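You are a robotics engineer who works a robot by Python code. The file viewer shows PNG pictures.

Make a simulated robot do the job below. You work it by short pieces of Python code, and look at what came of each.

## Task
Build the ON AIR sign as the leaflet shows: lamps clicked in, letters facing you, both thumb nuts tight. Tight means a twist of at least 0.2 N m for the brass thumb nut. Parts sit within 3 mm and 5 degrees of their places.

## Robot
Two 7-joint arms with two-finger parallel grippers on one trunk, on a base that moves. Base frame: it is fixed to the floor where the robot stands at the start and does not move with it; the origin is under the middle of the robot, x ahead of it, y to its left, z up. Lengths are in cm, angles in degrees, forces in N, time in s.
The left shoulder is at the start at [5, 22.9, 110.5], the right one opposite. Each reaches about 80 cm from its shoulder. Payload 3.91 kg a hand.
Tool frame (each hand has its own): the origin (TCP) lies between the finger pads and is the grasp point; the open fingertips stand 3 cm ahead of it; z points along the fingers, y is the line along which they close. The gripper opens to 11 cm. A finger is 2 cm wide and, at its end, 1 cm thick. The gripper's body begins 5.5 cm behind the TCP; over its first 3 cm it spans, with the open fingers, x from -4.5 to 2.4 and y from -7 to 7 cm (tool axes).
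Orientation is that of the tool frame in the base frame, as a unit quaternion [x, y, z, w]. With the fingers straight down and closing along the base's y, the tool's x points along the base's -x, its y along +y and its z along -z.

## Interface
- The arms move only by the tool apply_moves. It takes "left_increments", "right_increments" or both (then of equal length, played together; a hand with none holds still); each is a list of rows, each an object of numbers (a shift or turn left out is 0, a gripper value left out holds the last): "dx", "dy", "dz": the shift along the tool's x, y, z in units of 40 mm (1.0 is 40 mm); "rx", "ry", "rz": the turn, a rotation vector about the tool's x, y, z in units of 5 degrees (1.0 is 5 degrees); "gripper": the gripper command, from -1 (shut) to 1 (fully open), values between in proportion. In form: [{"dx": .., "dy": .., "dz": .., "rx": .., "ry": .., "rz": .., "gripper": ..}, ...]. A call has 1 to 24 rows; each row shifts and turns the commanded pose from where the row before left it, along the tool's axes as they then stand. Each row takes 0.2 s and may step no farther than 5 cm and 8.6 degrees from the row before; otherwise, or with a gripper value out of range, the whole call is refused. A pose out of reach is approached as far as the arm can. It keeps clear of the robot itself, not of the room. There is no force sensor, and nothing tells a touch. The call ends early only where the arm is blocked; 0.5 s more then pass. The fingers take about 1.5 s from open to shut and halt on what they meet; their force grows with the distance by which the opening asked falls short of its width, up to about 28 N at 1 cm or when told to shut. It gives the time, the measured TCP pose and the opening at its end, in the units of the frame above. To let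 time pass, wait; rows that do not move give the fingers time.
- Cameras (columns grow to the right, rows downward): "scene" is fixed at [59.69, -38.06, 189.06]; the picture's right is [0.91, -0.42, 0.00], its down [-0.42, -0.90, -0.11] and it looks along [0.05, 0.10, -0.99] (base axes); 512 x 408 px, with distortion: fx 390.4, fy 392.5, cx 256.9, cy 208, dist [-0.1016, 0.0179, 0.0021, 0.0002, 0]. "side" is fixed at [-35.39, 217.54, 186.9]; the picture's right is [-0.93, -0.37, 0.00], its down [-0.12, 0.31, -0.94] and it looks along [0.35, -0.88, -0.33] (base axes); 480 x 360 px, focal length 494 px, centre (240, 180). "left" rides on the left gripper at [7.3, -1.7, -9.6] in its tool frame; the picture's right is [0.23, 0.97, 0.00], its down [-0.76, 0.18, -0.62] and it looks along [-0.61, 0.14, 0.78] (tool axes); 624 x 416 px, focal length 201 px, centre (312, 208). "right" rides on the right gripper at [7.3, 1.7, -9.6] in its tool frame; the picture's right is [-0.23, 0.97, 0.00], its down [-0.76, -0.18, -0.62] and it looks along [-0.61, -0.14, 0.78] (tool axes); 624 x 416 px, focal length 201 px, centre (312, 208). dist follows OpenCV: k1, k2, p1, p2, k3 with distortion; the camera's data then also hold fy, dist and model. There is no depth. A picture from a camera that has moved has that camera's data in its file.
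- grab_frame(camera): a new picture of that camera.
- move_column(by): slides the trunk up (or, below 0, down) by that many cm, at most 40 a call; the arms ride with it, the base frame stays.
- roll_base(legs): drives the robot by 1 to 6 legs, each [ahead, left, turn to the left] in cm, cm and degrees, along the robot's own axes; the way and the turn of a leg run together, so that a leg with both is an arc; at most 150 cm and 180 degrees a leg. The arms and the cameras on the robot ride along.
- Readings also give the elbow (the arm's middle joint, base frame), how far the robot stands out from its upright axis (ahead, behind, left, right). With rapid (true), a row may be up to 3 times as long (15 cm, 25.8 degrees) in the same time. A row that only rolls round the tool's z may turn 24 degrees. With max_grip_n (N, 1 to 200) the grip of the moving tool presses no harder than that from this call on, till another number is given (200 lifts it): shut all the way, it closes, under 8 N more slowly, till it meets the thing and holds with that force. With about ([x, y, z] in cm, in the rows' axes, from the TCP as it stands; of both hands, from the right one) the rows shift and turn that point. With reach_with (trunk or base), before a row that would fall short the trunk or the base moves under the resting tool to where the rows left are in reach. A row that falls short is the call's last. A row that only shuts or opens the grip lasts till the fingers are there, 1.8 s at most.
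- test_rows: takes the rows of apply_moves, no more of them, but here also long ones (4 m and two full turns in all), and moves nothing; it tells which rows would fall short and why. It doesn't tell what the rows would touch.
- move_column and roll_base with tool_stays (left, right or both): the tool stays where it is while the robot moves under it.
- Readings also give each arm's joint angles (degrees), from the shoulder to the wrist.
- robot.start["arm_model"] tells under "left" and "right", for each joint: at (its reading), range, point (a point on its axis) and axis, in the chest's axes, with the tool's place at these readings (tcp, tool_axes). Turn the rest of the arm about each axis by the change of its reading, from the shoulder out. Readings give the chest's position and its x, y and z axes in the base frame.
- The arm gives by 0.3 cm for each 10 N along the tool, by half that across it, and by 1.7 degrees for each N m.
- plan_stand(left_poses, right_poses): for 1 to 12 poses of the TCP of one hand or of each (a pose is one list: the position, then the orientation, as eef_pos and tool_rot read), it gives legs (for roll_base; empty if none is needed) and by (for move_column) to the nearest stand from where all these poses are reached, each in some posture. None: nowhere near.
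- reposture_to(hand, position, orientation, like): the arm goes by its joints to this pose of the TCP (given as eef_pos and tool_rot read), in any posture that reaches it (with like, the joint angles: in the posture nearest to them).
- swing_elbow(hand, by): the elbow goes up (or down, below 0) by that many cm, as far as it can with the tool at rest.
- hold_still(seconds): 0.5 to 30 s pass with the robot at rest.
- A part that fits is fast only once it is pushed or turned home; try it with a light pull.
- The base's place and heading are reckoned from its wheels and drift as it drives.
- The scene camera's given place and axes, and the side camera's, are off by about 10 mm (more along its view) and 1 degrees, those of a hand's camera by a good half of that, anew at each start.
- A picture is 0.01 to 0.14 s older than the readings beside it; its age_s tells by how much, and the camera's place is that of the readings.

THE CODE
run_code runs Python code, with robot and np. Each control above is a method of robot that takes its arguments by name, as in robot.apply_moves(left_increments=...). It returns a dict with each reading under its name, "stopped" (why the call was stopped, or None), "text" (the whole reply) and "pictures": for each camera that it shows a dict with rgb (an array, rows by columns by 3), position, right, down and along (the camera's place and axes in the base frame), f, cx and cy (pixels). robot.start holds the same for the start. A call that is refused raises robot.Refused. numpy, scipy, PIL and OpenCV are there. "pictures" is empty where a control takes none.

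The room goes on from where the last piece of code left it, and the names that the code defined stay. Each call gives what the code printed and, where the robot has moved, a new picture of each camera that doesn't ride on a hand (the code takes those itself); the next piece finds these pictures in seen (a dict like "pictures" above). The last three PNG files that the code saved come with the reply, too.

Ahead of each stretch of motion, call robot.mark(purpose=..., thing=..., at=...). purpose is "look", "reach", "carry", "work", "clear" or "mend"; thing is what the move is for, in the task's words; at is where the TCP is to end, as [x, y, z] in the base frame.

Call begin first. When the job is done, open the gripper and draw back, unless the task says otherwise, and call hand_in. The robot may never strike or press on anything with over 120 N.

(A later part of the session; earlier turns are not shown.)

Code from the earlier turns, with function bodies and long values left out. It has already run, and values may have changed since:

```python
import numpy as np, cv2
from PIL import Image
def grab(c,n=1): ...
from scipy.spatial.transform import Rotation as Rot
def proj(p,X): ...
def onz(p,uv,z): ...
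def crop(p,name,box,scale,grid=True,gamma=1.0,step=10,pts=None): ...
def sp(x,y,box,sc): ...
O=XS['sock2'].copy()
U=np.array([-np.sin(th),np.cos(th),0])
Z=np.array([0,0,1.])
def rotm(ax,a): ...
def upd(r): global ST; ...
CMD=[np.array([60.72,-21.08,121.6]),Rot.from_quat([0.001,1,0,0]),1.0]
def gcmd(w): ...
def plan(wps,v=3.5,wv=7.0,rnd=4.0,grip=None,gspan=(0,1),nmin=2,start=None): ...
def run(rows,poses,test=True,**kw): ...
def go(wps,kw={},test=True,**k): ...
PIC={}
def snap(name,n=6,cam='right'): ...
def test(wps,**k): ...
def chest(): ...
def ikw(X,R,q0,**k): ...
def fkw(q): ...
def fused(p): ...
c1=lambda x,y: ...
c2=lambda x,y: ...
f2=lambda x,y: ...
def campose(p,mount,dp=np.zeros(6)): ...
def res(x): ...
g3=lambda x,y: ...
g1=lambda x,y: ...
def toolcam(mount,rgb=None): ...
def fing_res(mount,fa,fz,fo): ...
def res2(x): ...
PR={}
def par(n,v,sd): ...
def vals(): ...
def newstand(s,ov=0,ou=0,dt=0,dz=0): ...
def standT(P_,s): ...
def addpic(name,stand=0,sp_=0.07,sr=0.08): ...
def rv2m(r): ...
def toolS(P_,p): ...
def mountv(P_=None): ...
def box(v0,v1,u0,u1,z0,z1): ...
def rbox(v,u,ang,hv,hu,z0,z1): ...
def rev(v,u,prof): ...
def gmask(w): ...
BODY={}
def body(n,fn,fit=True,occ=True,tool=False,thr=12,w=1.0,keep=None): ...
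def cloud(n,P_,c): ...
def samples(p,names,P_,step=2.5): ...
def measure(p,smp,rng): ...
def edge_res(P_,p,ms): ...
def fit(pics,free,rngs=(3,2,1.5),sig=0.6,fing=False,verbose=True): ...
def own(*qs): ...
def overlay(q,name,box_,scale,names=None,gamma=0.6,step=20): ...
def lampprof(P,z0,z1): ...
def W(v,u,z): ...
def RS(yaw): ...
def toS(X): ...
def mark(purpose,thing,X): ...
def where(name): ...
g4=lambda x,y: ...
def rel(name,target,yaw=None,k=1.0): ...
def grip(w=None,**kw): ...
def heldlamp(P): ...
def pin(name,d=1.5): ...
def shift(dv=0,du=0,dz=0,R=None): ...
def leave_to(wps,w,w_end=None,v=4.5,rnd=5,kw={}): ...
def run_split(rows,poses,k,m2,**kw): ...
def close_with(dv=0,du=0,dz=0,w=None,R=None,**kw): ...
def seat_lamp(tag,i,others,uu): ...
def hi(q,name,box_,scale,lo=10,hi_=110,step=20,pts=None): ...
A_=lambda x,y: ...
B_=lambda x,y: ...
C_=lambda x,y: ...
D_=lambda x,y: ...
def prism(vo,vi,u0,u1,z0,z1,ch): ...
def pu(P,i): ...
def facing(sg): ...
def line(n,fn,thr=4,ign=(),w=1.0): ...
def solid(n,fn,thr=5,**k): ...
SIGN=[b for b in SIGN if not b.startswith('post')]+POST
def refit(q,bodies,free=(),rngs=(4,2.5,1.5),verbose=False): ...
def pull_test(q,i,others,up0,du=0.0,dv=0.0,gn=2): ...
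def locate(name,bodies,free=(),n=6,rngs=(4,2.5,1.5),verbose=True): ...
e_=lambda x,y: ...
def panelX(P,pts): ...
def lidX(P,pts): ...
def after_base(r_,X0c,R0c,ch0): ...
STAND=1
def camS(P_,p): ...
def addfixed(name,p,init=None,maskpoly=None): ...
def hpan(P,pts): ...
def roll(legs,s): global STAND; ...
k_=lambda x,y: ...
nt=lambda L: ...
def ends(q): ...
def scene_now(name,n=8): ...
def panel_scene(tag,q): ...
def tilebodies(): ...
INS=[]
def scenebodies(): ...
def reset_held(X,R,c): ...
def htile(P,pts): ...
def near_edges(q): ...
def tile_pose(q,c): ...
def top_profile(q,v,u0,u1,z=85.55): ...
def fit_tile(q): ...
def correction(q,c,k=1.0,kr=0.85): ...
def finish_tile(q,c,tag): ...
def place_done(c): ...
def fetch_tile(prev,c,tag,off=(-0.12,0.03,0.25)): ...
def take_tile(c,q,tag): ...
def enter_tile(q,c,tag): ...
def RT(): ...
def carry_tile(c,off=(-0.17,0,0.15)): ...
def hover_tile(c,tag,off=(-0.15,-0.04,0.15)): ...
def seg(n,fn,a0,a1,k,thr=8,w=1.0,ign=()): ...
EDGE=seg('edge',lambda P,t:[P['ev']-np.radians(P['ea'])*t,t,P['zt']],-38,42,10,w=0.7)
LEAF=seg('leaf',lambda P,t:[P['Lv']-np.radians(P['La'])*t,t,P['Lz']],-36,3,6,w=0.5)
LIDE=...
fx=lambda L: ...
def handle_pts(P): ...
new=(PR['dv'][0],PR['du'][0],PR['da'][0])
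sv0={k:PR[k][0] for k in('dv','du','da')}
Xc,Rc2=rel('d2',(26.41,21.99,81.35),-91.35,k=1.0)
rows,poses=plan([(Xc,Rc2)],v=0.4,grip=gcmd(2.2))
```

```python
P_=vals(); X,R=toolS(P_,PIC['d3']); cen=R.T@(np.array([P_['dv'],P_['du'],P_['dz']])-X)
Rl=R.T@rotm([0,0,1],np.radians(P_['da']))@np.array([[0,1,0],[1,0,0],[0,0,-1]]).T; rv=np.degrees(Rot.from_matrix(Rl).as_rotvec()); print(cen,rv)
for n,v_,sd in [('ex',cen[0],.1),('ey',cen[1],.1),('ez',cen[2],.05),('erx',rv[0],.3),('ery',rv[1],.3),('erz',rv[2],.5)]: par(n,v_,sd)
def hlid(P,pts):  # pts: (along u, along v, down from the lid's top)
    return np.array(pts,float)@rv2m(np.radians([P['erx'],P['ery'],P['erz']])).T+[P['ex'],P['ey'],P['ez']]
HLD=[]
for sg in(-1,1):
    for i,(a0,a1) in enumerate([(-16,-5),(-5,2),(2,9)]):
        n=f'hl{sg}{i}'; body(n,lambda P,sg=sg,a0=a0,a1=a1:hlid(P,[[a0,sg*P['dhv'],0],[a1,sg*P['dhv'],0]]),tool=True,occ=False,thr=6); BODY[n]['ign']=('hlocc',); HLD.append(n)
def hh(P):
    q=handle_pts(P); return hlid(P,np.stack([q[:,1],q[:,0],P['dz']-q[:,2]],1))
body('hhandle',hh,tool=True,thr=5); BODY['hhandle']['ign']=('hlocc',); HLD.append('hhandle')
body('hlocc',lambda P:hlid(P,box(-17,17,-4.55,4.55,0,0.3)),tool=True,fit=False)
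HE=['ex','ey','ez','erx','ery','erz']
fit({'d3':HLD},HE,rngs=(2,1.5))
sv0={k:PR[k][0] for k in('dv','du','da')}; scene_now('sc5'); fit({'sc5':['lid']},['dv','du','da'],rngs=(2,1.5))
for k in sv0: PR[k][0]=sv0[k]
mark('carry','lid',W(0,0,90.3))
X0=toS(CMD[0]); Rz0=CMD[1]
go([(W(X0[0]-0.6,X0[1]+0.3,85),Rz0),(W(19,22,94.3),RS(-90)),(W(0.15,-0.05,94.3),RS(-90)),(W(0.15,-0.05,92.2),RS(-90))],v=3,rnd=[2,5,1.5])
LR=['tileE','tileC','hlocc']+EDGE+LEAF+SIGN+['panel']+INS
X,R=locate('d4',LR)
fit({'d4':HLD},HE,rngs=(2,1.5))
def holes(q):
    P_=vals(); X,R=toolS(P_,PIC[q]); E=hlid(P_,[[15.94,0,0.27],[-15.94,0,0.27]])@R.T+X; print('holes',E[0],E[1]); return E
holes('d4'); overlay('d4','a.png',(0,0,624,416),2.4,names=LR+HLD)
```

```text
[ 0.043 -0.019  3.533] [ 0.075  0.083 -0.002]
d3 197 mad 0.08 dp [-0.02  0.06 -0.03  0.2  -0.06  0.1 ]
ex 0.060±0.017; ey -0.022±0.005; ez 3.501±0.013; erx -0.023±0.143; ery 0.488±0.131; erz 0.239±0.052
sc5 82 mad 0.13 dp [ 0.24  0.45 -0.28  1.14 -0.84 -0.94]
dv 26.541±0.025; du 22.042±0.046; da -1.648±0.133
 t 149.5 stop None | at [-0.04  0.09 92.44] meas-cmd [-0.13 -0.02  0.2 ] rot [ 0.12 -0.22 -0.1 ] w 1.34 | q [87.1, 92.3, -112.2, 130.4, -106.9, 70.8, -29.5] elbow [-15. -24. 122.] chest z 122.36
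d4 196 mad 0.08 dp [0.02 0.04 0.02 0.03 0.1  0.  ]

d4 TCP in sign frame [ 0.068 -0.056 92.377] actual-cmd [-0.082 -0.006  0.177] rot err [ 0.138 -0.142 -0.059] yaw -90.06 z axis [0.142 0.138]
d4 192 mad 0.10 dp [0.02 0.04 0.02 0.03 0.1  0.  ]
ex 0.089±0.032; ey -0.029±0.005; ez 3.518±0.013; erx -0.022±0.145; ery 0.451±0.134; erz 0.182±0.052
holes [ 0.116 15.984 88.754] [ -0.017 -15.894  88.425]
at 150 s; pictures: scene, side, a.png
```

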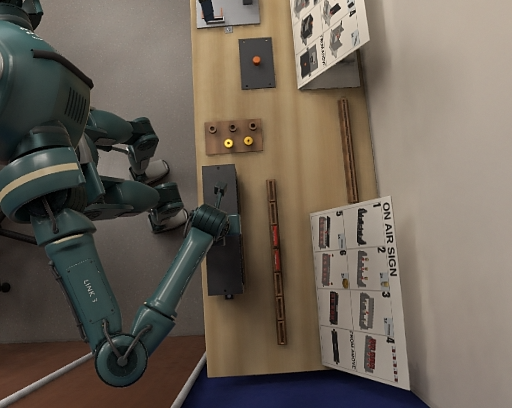

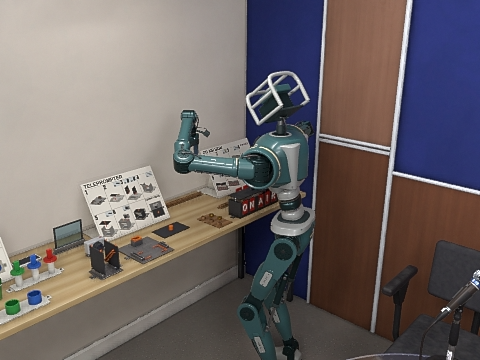

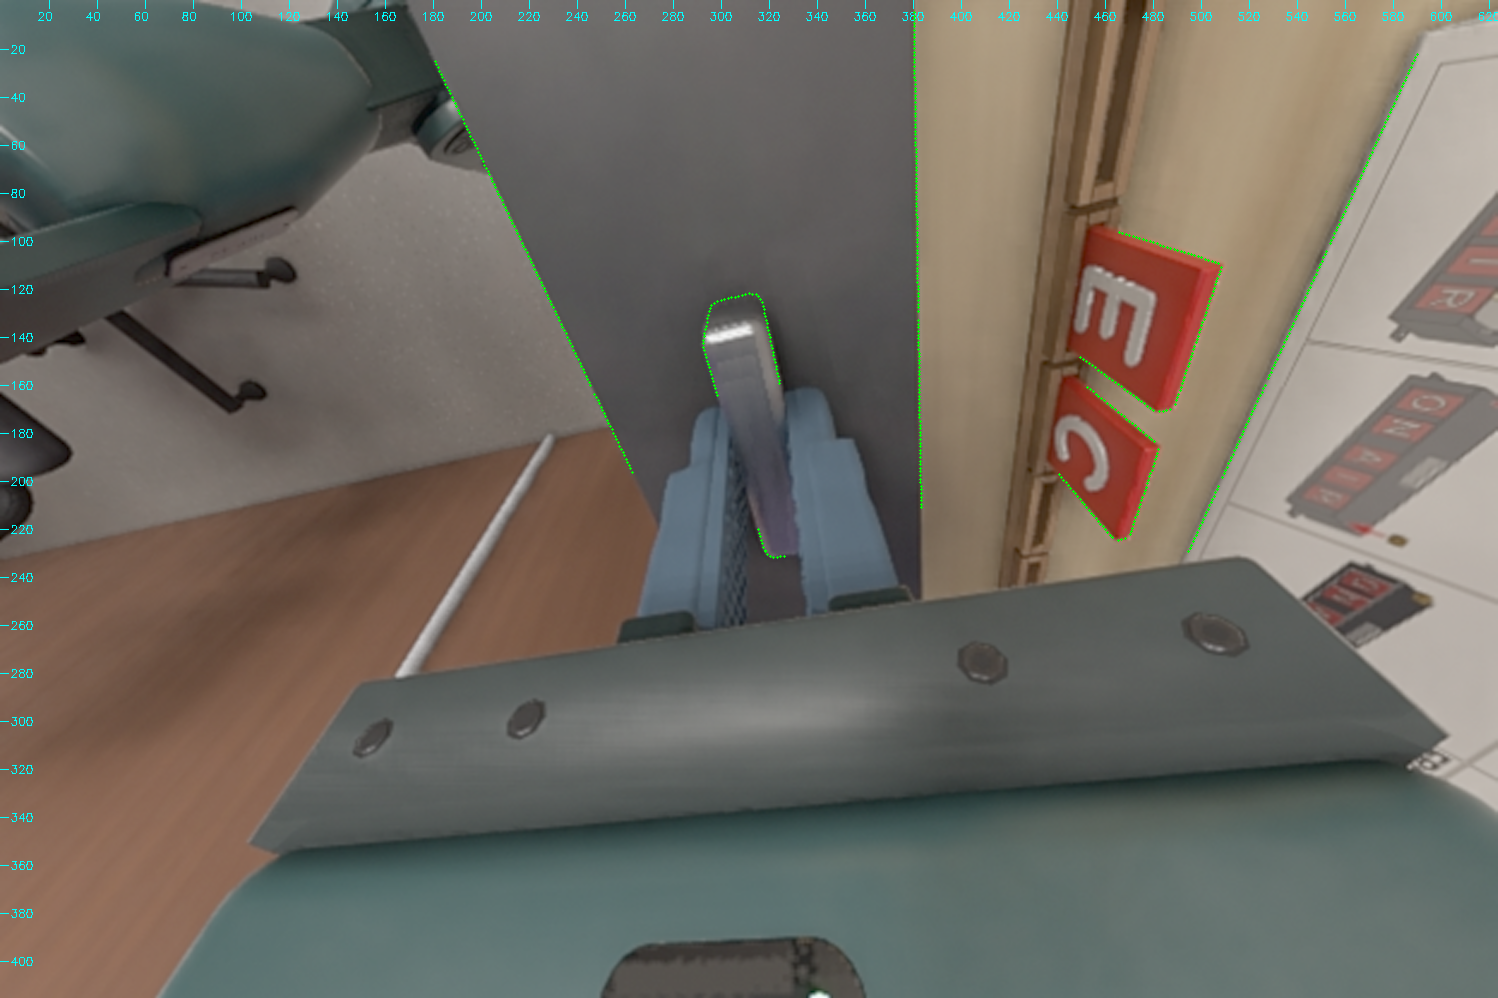

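```python
def lid_scene(tag,q):
    p=scene_now(tag); P_=vals(); X,R=toolS(P_,PIC[q]); c=camS(P_,p)
    pts=hlid(P_,[[a_,b_,0] for a_ in(16.85,-16.85) for b_ in(-4.42,4.42)]+[[15.94,0,0],[-15.94,0,0]])@R.T+X
    uv=proj(c,pts); im=p['rgb']; print('studs',proj(c,[[0.02,15.93,88.1],[0.02,-15.93,88.1]]),'holes',uv[4:])
    a1=crop(im,'a.png',(197,155,243,190),16,gamma=0.55,pts=uv,step=5); a2=crop(im,'a.png',(202,272,248,307),16,gamma=0.55,pts=uv,step=5)
    Image.fromarray(np.hstack([a1,a2])).save('a.png')
lid_scene('sc6','d4')
par('Hv',0.05,.3);par('Hu',0.04,.3);par('Ha',0,1);par('Hz',88.87,0.001)
body('slid',lambda P:rbox(P['Hv'],P['Hu'],P['Ha'],P['dhv'],P['dhu'],P['Hz']-0.25,P['Hz']),keep=lambda X,P:X[:,0]<3.5)
PIC['sc6']['mask'][200:290,150:260]=1; PIC['sc6']['mask'][238:290,203:260]=0
fit({'sc6':['slid']},['Hv','Hu','Ha'],rngs=(2,1.5))
print('hand camera says centre',holes('d4').mean(0))
```

```text
studs [[218.009 168.754]
 [225.064 291.056]] holes [[217.97  167.723]
 [224.688 291.113]]
sc6 54 mad 0.12 dp [ 0.24  0.45 -0.28  1.14 -0.84 -0.94]
Hv 0.059±0.029; Hu 0.099±0.037; Ha -0.222±0.139
holes [ 0.116 15.984 88.754] [ -0.017 -15.894  88.425]
hand camera says centre [ 0.049  0.045 88.59 ]
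at 150 s; pictures: a.png
```

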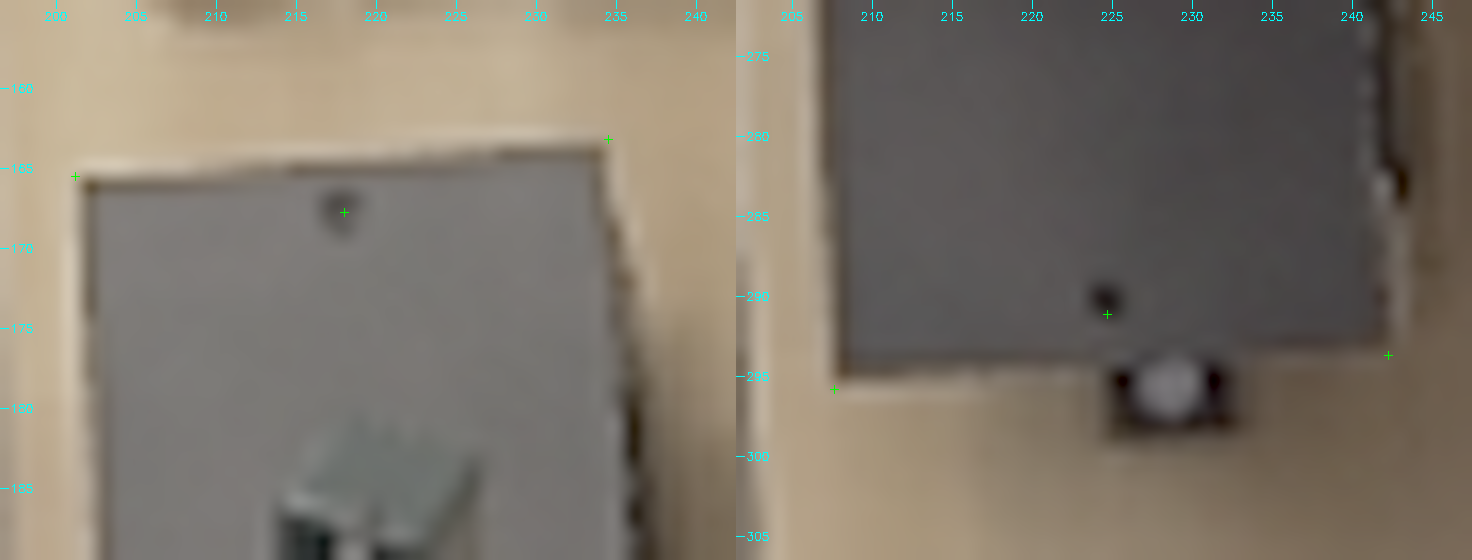

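```python
o,A=standT(vals(),STAND)
Rn=Rot.from_rotvec(A@np.radians([-0.3,0.1,0.2]))*CMD[1]
go([shift(-0.02,-0.06,-0.1,Rn),shift(-0.02,-0.06,-1.15,Rn)],v=0.3,rnd=0.05)
X,R=locate('d5',LR)
fit({'d5':HLD},HE,rngs=(3,2,1.5)); holes('d5'); lid_scene('sc7','d5')
```

```text
t 151.1 stop None | at [-0.07  0.22 91.13] meas-cmd [-0.14  0.18  0.04] rot [ 0.11 -0.38 -0.04] w 1.34 | q [85.5, 91.2, -113.3, 129.7, -108.9, 69.0, -28.5] elbow [-15. -23. 122.] chest z 122.36
d5 207 mad 0.09 dp [-0.08 -0.06  0.04  0.02  0.16  0.  ]

d5 TCP in sign frame [-0.073 -0.089 91.15 ] actual-cmd [-0.203  0.021  0.1  ] rot err [-0.005 -0.264 -0.07 ] yaw -89.87 z axis [ 0.164 -0.305]
d5 190 mad 0.10 dp [-0.08 -0.06  0.04  0.02  0.16  0.  ]
ex 0.073±0.027; ey -0.029±0.005; ez 3.517±0.013; erx -0.049±0.144; ery 0.487±0.136; erz 0.169±0.053
holes [-0.079 15.906 87.414] [ -0.101 -15.974  87.312]
studs [[218.009 168.754]
 [225.064 291.056]] holes [[217.813 169.236]
 [224.79  291.109]]
at 151 s; pictures: scene, side, a.png
```

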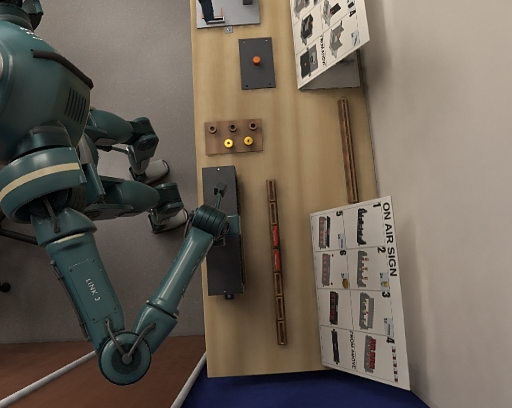

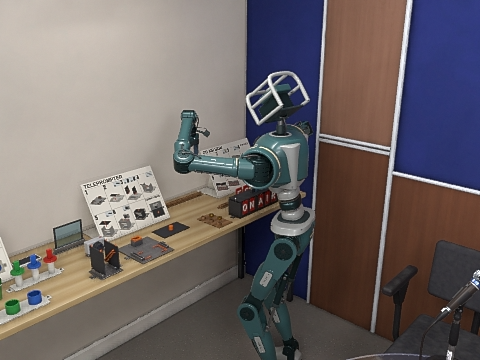

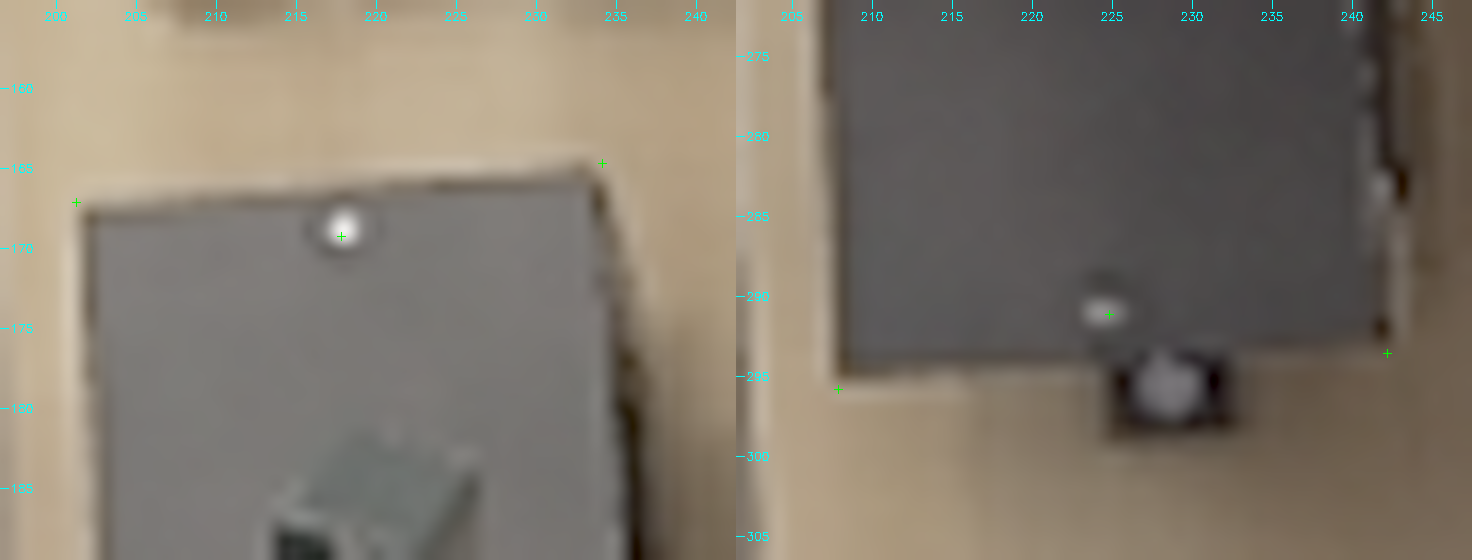

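```python
go([shift(0.07,0.02,-1.05)],v=0.35)
X,R=locate('d6',LR)
fit({'d6':HLD},HE,rngs=(3,2,1.5)); holes('d6'); lid_scene('sc8','d6')
crop(PIC['d3'],'b.png',(0,160,100,240),12,gamma=0.8)
crop(PIC['p20'],'c.png',(160,25,280,190),7,gamma=0.8)
```

```text
t 152.4 stop None | at [-0.07  0.14 90.46] meas-cmd [-0.21  0.07  0.42] rot [ 0.08 -0.22  0.28] w 1.34 | q [84.5, 90.1, -113.7, 128.4, -109.3, 67.7, -28.6] elbow [-15. -23. 122.] chest z 122.47
d6 209 mad 0.09 dp [ 0.06  0.04  0.03  0.06  0.16 -0.  ]

d6 TCP in sign frame [ 0.027 -0.043 90.451] actual-cmd [-0.173  0.047  0.451] rot err [0.09  0.014 0.213] yaw -89.59 z axis [-0.112 -0.21 ]
d6 193 mad 0.10 dp [ 0.06  0.04  0.03  0.06  0.16 -0.  ]
ex 0.062±0.021; ey -0.030±0.005; ez 3.517±0.013; erx 0.002±0.146; ery 0.483±0.135; erz 0.142±0.053
holes [-0.086 15.947 86.74 ] [  0.065 -15.932  86.588]
studs [[218.009 168.754]
 [225.064 291.056]] holes [[218.066 169.667]
 [225.688 290.686]]
at 152 s; pictures: scene, side, a.png, b.png, c.png
```

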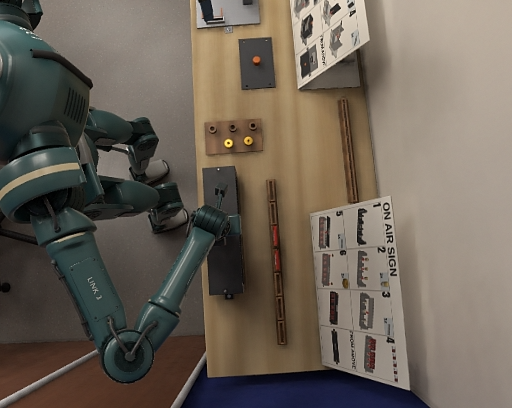

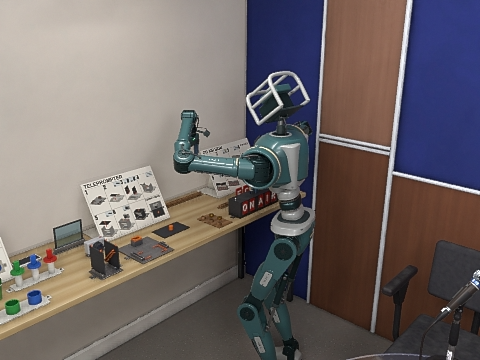

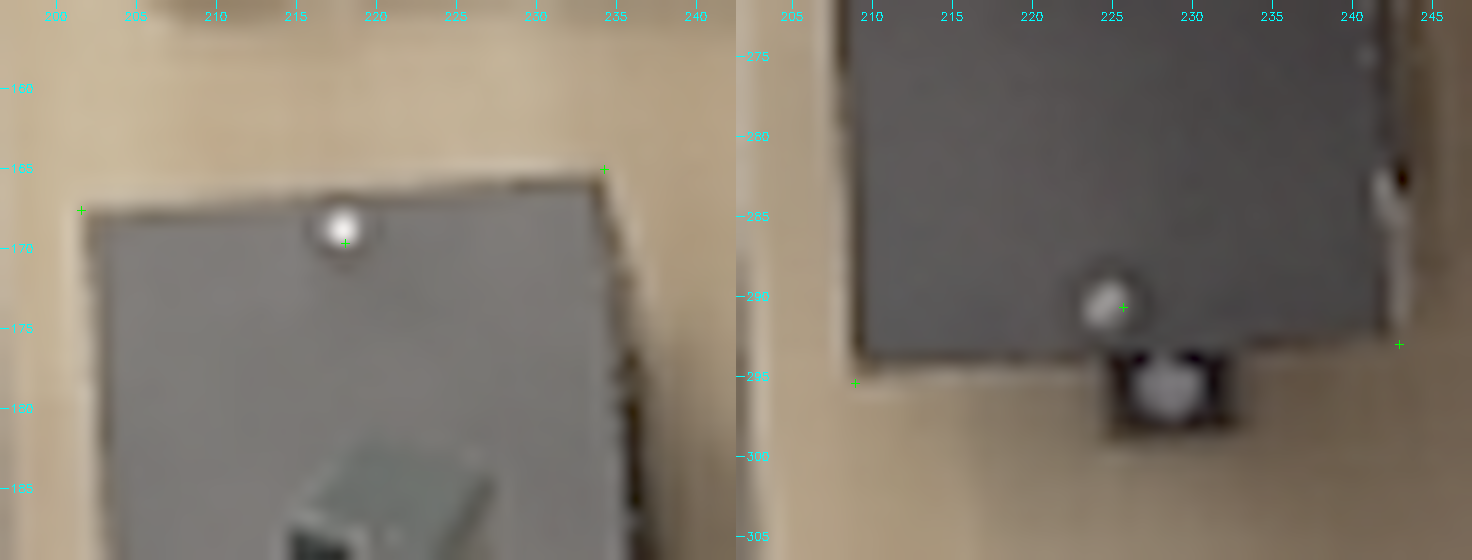

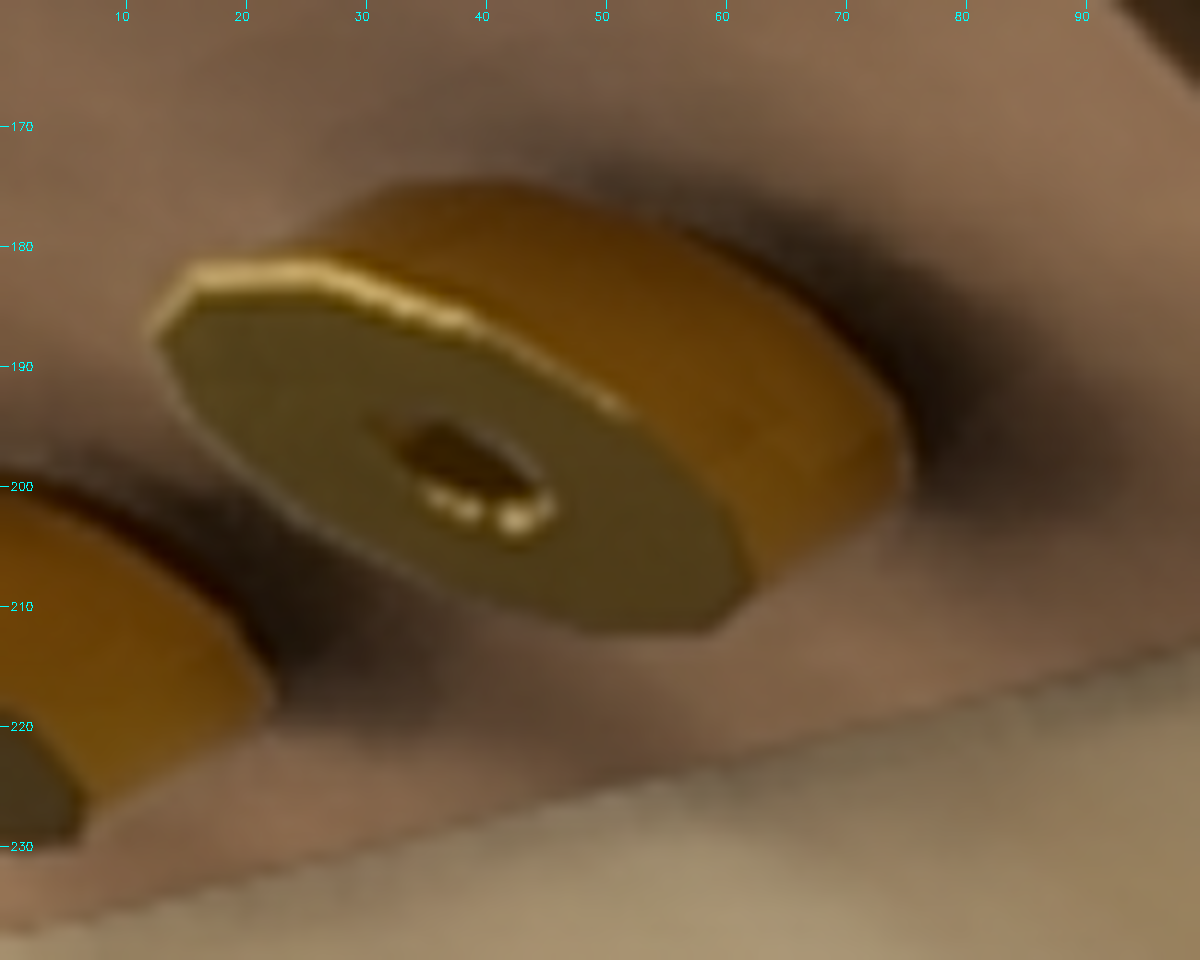

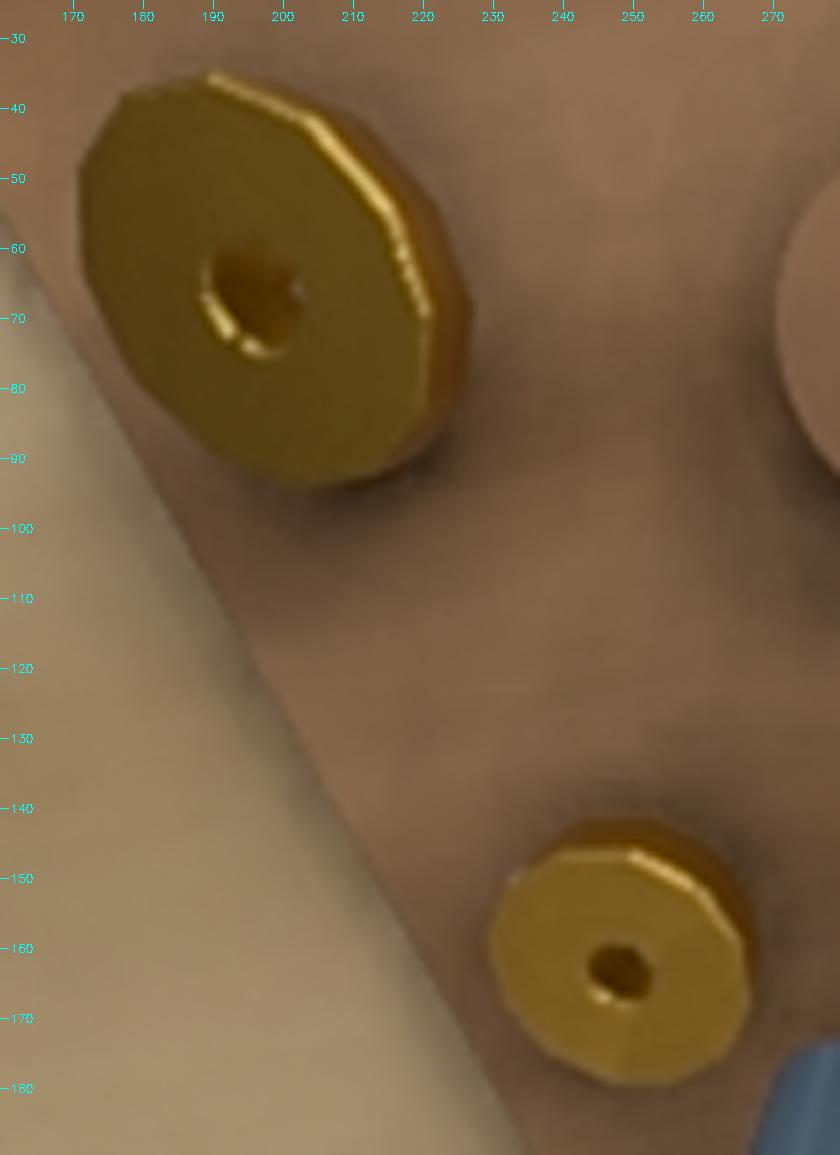

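```python
def ngon(v,u,ang,prof):
    a_=np.radians(ang)+np.arange(12)*np.pi/6
    return np.concatenate([np.stack([v+r_*np.cos(a_),u+r_*np.sin(a_),0*a_+z],1) for r_,z in prof])
par('Nr',1.31,.05); par('Nz',79.62,.1); par('Nz0',78.65,.2); par('Nc',0.07,0.02)
def nutprof(P,z1): return [(P['Nr'],z1-(P['Nz']-P['Nz0'])),(P['Nr'],z1-P['Nc']),(P['Nr']-P['Nc'],z1)]
for i in (1,2):
    par(f'n{i}a',0,20)
    body(f'gnut{i}',lambda P,i=i:ngon(P[f'n{i}v'],P[f'n{i}u'],P[f'n{i}a'],nutprof(P,P['Nz'])),thr=5)
    BODY[f'nuth{i}']['fn']=lambda P,i=i:rev(P[f'n{i}v'],P[f'n{i}u'],[(P['rh'],P['Nz']-0.03)]); BODY[f'nuth{i}']['ign']=(f'nut{i}',f'gnut{i}'); BODY[f'nuth{i}']['w']=0.3
P_=vals(); c=camS(P_,PIC['p20'])
for i,pts in ((1,[(122,95),(208,74),(313,122),(397,215),(428,315)]),(2,[(628,852),(556,853),(703,893),(742,950)])):
    an=[np.degrees(np.arctan2(*(onz(c,sp(x,y,(160,25),7),79.6)[[1,0]]-[P_[f'n{i}u'],P_[f'n{i}v']])))%30 for x,y in pts]; print(i,np.round(an,1))
    PR[f'n{i}a'][0]=PR[f'n{i}a'][1]=np.degrees(np.angle(np.mean(np.exp(1j*np.radians(an)*12))))/12
NS={q:['gnut1','gnut2','nuth1','nuth2']+(['hl_occ'] if q in('p20','p12') else []) for q in ('p20','p12','p22','p26','p32','d1','d3','p2')}
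fit(NS,['Nr','Nz','Nz0','rh','n1v','n1u','n1a','n2v','n2u','n2a'],rngs=(2,1.5))
par('sLv',0,.1);par('sLu',15.92,.1);par('sRv',0,.1);par('sRu',-15.92,.1);par('sc',0.08,0.03);par('sr',0.3,0.02);par('sz0',86.55,0.001)
for s_ in 'LR': body('stud'+s_,lambda P,s_=s_:rev(P[f's{s_}v'],P[f's{s_}u'],[(P['sr'],P['sz0']),(P['sr'],P['zst']-P['sc']),(P['sr']-P['sc'],P['zst'])]),w=0.6,thr=6,keep=lambda X,P:X[:,2]>P['sz0']+0.2)
fit({q:['studL','studR'] for q in ('p4','p7','p8','p14','p16','p18','p22','p24','p33','t1','t3','t4','t18','t23','t24','t21','p32')},['sLv','sLu','sRv','sRu','sr','zst'],rngs=(2,1.5),verbose=False)
print({k:round(PR[k][0],3) for k in ['sLv','sLu','sRv','sRu','sr','zst']})
ims=[]
for q,s_ in [('p22','L'),('p33','L'),('t4','L'),('t21','L'),('p7','R'),('t24','R')]:
    uv=proj(camS(vals(),PIC[q]),[0,15.92 if s_=='L' else -15.92,87.3]); x,y=int(uv[0]),int(uv[1]); x=max(x,22)
    overlay(q,'a.png',(x-22,y-22,x+22,y+22),7,names=['stud'+s_],gamma=0.8,step=100); ims.append(np.array(Image.open('a.png')))
Image.fromarray(np.vstack([np.hstack(ims[:3]),np.hstack(ims[3:])])).save('a.png')
overlay('p20','b.png',(160,25,280,190),6,names=['gnut1','gnut2','nuth1','nuth2'],gamma=0.8)
```

```text
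1 [11.5 11.8 10.1  9.2 11.8]
2 [ 2.7  3.  28.7 29.1]
p20 135 mad 0.18 dp [-0.06  0.09 -0.07 -0.05 -0.03 -0.01]
p12 61 mad 0.19 dp [ 0.03  0.04 -0.02  0.02 -0.04  0.06]
p22 105 mad 0.19 dp [-0.   -0.01 -0.    0.12 -0.07 -0.01]
p26 83 mad 0.22 dp [ 0.15  0.02 -0.02  0.07 -0.11  0.  ]
p32 88 mad 0.18 dp [-0.03 -0.01 -0.03  0.03  0.01  0.02]
d1 82 mad 0.12 dp [ 0.03  0.08 -0.04  0.09  0.07  0.02]
d3 90 mad 0.24 dp [-0.02  0.06 -0.03  0.2  -0.06  0.1 ]
p2 56 mad 0.12 dp [ 0.02  0.02  0.    0.01  0.03 -0.08]
Nr 1.282±0.003; Nz 79.694±0.007; Nz0 78.601±0.008; rh 0.299±0.016; n1v 2.542±0.004; n1u 25.543±0.004; n1a 10.995±0.880; n2v 8.374±0.006; n2u 25.854±0.005; n2a 0.806±1.131
{'sLv': np.float64(0.016), 'sLu': np.float64(15.918), 'sRv': np.float64(0.043), 'sRu': np.float64(-15.908), 'sr': np.float64(0.296), 'zst': np.float64(88.165)}
at 152 s; pictures: a.png, b.png
```

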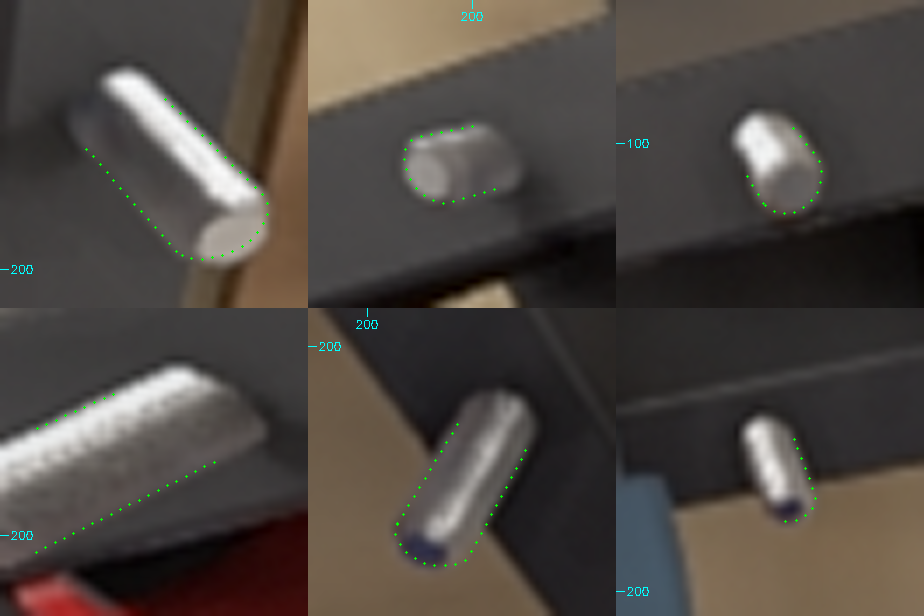

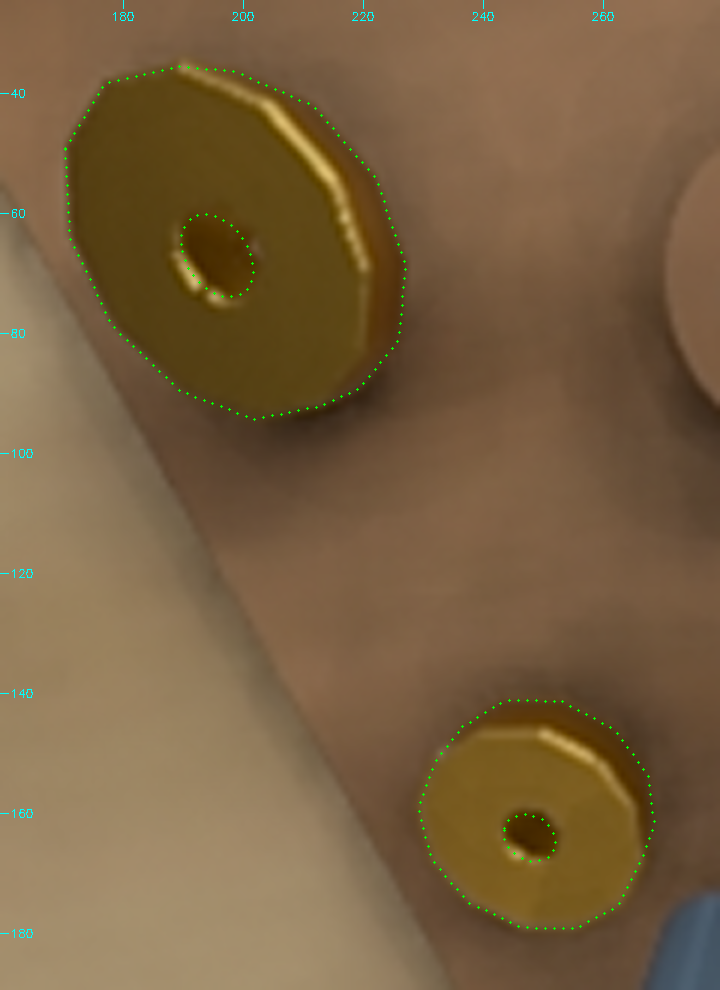

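```python
import inspect
print(CMD[0],CMD[1].as_quat(),CMD[2]); print({k:v for k,v in ST.items() if k not in('pictures','text')})
```

```text
[ 53.435 -27.129  90.042] [ 0.817  0.577 -0.003  0.001] -1.0
{'stopped': None, 'clock': 152.4, 'left_eef_pos': [69.74, 17.78, 119.07], 'left_tool_rot': [0.003, 1.0, 0.0, 0.0], 'left_width': 11.01, 'left_joint angles': [93.4, 22.0, -65.7, 92.1, -85.5, 115.3, -108.3], 'left_elbow': [59.26, 42.82, 125.1], 'right_eef_pos': [53.26, -26.99, 90.46], 'right_tool_rot': [0.815, 0.579, -0.001, 0.002], 'right_width': 1.34, 'right_joint angles': [84.5, 90.1, -113.7, 128.4, -109.3, 67.7, -28.6], 'right_elbow': [31.6, -43.71, 121.72], "right joints allow a turn about the tool's z of": [200.0, -140.0], 'trunk travel left (down, up)': [-44.5, 5.8], 'robot x, y, heading': [24.99, 9.82, -0.3], 'stands out': [49.1, 29.5, 39.8, 60.1], 'chest position': [25.07, 10.12, 122.47], 'chest axes': [[1.0, -0.0021, 0.0007], [0.0021, 1.0, -0.0005], [-0.0007, 0.0005, 1.0]]}
at 152 s; pictures: none, as the robot has not moved
```

```python
print(list(PIC.keys()))
print(list(BODY.keys()))
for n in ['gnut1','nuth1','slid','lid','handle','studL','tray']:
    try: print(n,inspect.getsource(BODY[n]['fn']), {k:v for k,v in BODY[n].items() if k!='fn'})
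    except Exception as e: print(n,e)
V=vals(); print({k:round(V[k],3) for k in ['n1v','n1u','n1a','n2v','n2u','n2a','Nr','Nz','Nz0','Nc','sLv','sLu','sRv','sRu','sr','zst','sz0','Hv','Hu','Ha','Hz','dv','du','da','dz','gz']})
p=grab('right',4); crop(p,'a.png',(0,0,624,416),2,gamma=0.7,step=50)
s=robot.grab_frame(camera='scene')['pictures']['scene']; crop(s,'b.png',(120,60,400,300),4,gamma=0.8,step=20)
```

```text
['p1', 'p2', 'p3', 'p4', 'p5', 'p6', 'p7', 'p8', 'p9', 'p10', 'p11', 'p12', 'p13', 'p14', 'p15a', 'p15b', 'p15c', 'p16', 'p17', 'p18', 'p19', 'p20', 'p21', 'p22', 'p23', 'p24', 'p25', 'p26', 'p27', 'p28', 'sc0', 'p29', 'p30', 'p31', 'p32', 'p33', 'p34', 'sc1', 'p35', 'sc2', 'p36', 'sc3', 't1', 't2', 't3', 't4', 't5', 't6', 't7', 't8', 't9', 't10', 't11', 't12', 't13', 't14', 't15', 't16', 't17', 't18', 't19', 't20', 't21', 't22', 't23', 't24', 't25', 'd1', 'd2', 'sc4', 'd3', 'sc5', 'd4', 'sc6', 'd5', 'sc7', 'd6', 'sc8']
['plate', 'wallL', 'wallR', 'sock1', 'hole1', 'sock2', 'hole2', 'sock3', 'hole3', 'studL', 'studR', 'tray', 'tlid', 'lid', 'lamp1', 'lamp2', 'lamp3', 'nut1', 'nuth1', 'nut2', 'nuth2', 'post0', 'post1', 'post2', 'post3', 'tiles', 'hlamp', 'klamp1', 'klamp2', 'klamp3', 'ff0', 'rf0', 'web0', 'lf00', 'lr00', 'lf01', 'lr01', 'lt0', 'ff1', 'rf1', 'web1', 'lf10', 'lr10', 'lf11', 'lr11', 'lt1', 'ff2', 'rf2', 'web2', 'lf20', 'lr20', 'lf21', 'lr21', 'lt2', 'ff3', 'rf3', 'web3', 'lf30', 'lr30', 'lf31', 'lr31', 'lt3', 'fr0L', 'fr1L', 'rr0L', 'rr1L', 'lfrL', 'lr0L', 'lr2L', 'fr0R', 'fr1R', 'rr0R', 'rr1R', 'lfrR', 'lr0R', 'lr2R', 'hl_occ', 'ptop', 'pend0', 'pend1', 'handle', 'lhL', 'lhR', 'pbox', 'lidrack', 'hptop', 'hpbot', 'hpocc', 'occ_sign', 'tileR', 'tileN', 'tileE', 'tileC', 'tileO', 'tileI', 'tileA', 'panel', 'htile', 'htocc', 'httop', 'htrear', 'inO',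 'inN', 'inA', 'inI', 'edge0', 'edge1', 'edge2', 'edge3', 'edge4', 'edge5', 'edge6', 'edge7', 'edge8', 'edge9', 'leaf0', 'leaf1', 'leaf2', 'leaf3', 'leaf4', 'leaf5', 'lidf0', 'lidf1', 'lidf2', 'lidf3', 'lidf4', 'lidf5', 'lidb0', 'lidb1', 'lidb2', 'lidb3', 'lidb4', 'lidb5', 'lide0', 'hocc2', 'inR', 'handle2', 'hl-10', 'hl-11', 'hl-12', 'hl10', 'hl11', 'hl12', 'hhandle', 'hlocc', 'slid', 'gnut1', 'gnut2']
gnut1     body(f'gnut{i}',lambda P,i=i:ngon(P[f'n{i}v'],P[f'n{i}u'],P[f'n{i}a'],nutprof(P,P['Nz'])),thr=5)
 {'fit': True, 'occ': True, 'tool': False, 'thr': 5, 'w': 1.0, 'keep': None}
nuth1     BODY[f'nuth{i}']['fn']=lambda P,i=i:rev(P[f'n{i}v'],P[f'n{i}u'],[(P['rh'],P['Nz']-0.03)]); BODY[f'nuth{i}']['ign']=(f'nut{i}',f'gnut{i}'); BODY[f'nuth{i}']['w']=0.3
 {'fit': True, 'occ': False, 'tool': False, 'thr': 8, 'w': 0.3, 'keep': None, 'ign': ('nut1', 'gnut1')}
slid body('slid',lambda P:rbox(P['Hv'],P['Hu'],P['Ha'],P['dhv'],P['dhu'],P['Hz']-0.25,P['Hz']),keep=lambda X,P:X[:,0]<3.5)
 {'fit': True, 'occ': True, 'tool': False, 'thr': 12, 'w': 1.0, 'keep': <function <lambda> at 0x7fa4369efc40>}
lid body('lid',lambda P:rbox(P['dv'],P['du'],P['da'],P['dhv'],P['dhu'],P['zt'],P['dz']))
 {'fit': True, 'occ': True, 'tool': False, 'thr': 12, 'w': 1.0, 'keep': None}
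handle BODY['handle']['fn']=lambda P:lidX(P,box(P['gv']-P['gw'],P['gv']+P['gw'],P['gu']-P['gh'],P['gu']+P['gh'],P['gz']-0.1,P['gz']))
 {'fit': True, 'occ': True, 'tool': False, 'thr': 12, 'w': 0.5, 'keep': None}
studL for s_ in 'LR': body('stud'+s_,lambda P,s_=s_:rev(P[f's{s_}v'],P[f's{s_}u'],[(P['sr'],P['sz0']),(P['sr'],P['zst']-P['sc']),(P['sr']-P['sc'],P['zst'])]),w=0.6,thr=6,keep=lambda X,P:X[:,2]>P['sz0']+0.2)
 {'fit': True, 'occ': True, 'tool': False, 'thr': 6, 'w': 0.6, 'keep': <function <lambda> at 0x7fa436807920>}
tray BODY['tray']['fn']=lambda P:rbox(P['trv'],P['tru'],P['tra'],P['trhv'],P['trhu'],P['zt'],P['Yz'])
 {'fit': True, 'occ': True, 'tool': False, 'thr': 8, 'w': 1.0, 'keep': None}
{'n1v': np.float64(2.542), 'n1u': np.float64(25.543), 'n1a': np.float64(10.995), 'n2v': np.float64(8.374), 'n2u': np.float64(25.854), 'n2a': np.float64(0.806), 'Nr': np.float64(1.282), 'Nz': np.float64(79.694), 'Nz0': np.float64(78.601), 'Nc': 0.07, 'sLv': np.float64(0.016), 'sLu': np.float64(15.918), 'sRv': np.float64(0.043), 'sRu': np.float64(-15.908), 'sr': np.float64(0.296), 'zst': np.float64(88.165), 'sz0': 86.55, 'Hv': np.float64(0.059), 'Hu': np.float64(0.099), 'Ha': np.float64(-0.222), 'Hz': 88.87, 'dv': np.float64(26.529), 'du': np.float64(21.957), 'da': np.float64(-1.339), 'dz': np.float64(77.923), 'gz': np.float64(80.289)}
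at 152 s; pictures: a.png, b.png
```

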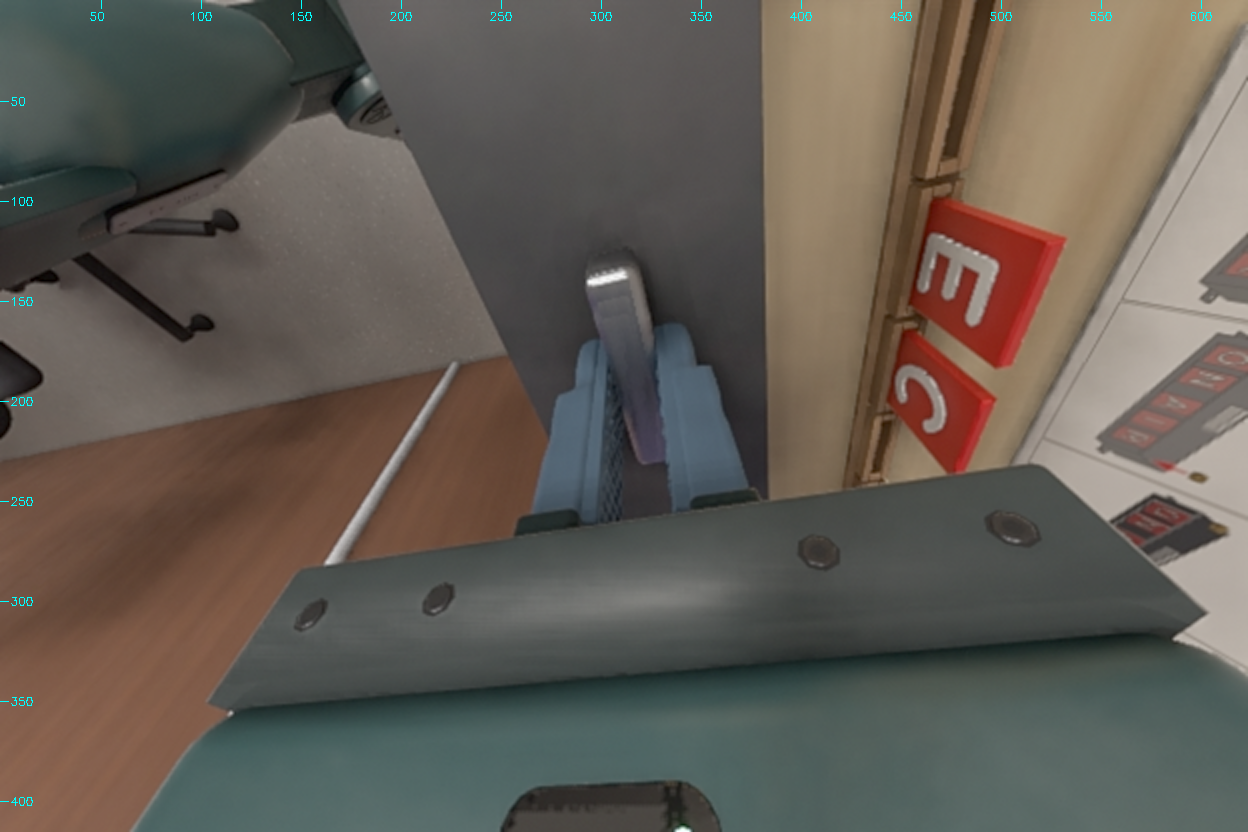

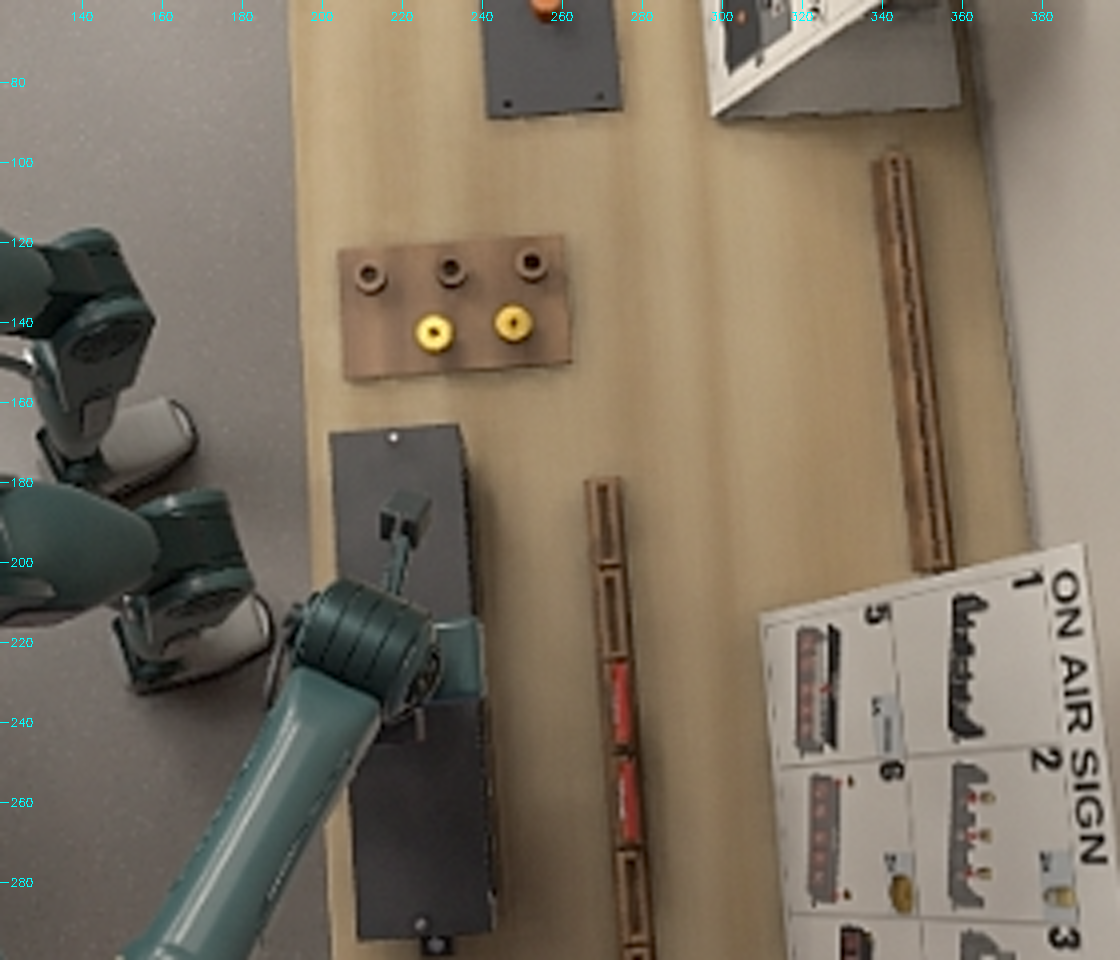

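```python
V=vals()
n1=np.array([V['n1v'],V['n1u']])
up=shift(0,0,4.8)
wps=[up,(W(2.2,21.5,94.8),RS(-15)),(W(n1[0]+0.15,n1[1],89.0),RS(-4)),(W(n1[0]+0.15,n1[1],85.6),RS(-4))]
test(wps)
mark('clear','lid',up[0])
rows,poses=plan([shift(0,0,0.25)],grip=gcmd(2.9),nmin=1)
ok=run(rows+[dict(gripper=gcmd(2.9))],poses+[poses[-1]],test=False)
print(ST['right_width'])
if ok and ST['right_width']>2.5:
    mark('reach','brass thumb nut',W(n1[0],n1[1],81.45))
    go(wps,v=3.2,wv=7.5,rnd=[2.0,3.0,1.5],grip=gcmd(4.2),gspan=(0.3,0.7))
    snap('n1',6); addpic('n1',STAND,sp_=0.1)
    crop(PIC['n1'],'a.png',(0,0,624,416),2,gamma=0.7,step=50)
```

```text
Traceback (most recent call last):
  File "code92", line 3, in <module>
    up=shift(0,0,4.8)
  File "code26", line 3, in shift
    o,A=standT(vals(),STAND); return (CMD[0]+A@np.array([dv,du,dz],float),CMD[1] if R is None else R)
        ~~~~~~^^^^^^^^^^^^^^
  File "code20", line 14, in standT
    return B(P_[f'S{s}v'],P_[f'S{s}u'],P_[f'S{s}z']),A
           ~^^^^^^^^^^^^^^^^^^^^^^^^^^^^^^^^^^^^^^^^
  File "code6", line 6, in B
    def B(v,u,z): return O+v*V+u*U+z*Z
                           ~^~
TypeError: unsupported operand type(s) for *: 'float' and 'dict'
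at 152 s; pictures: none, as the robot has not moved
```

```python
print(O,U,Z)
V=np.cross(U,Z); print(V)
print(toS(CMD[0]), toS(np.array(ST['right_eef_pos'])))
where('d6')
```

```text
[ 53.278 -27.144   0.   ] [0.345 0.938 0.   ] [0. 0. 1.]
[ 0.938 -0.345  0.   ]
[ 0.2  -0.09 90.  ] [-0.011 -0.018 90.418]
d6 TCP in sign frame [ 0.027 -0.043 90.451] actual-cmd [-0.173  0.047  0.451] rot err [0.09  0.014 0.213] yaw -89.59 z axis [-0.112 -0.21 ]
at 152 s; pictures: none, as the robot has not moved
```

```python
Pv=vals()
nn1=np.array([Pv['n1v'],Pv['n1u']])
up_=shift(0,0,4.8)
wps=[up_,(W(2.2,21.5,94.8),RS(-15)),(W(nn1[0]+0.15,nn1[1],89.0),RS(-4)),(W(nn1[0]+0.15,nn1[1],85.6),RS(-4))]
test(wps)
mark('clear','lid',up_[0])
rows,poses=plan([shift(0,0,0.25)],grip=gcmd(2.9),nmin=1)
ok=run(rows+[dict(gripper=gcmd(2.9))],poses+[poses[-1]],test=False)
print(ST['right_width'])
if ok and ST['right_width']>2.5:
    mark('reach','brass thumb nut',W(nn1[0],nn1[1],81.45))
    go(wps,v=3.2,wv=7.5,rnd=[2.0,3.0,1.5],grip=gcmd(4.2),gspan=(0.3,0.7))
    snap('m1',6); addpic('m1',STAND,sp_=0.1)
    crop(PIC['m1'],'a.png',(0,0,624,416),2,gamma=0.7,step=50)
```

```text
every row is in reach
 t 153.4 stop None | at [-0.09  0.15 90.44] meas-cmd [-0.23  0.09  0.15] rot [ 0.08 -0.22  0.28] w 2.91 | q [84.4, 90.4, -113.6, 128.7, -109.3, 67.6, -28.7] elbow [-15. -23. 121.] chest z 122.53
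2.91
 t 157.7 stop None | at [ 2.17 25.99 85.76] meas-cmd [-0.24  0.27  0.12] rot [-0.02  0.11  0.15] w 4.17 | q [80.5, 35.5, -112.5, 106.5, -106.5, 65.8, -80.5] elbow [  3.  -1. 118.] chest z 122.67
at 158 s; pictures: scene, side, a.png
```

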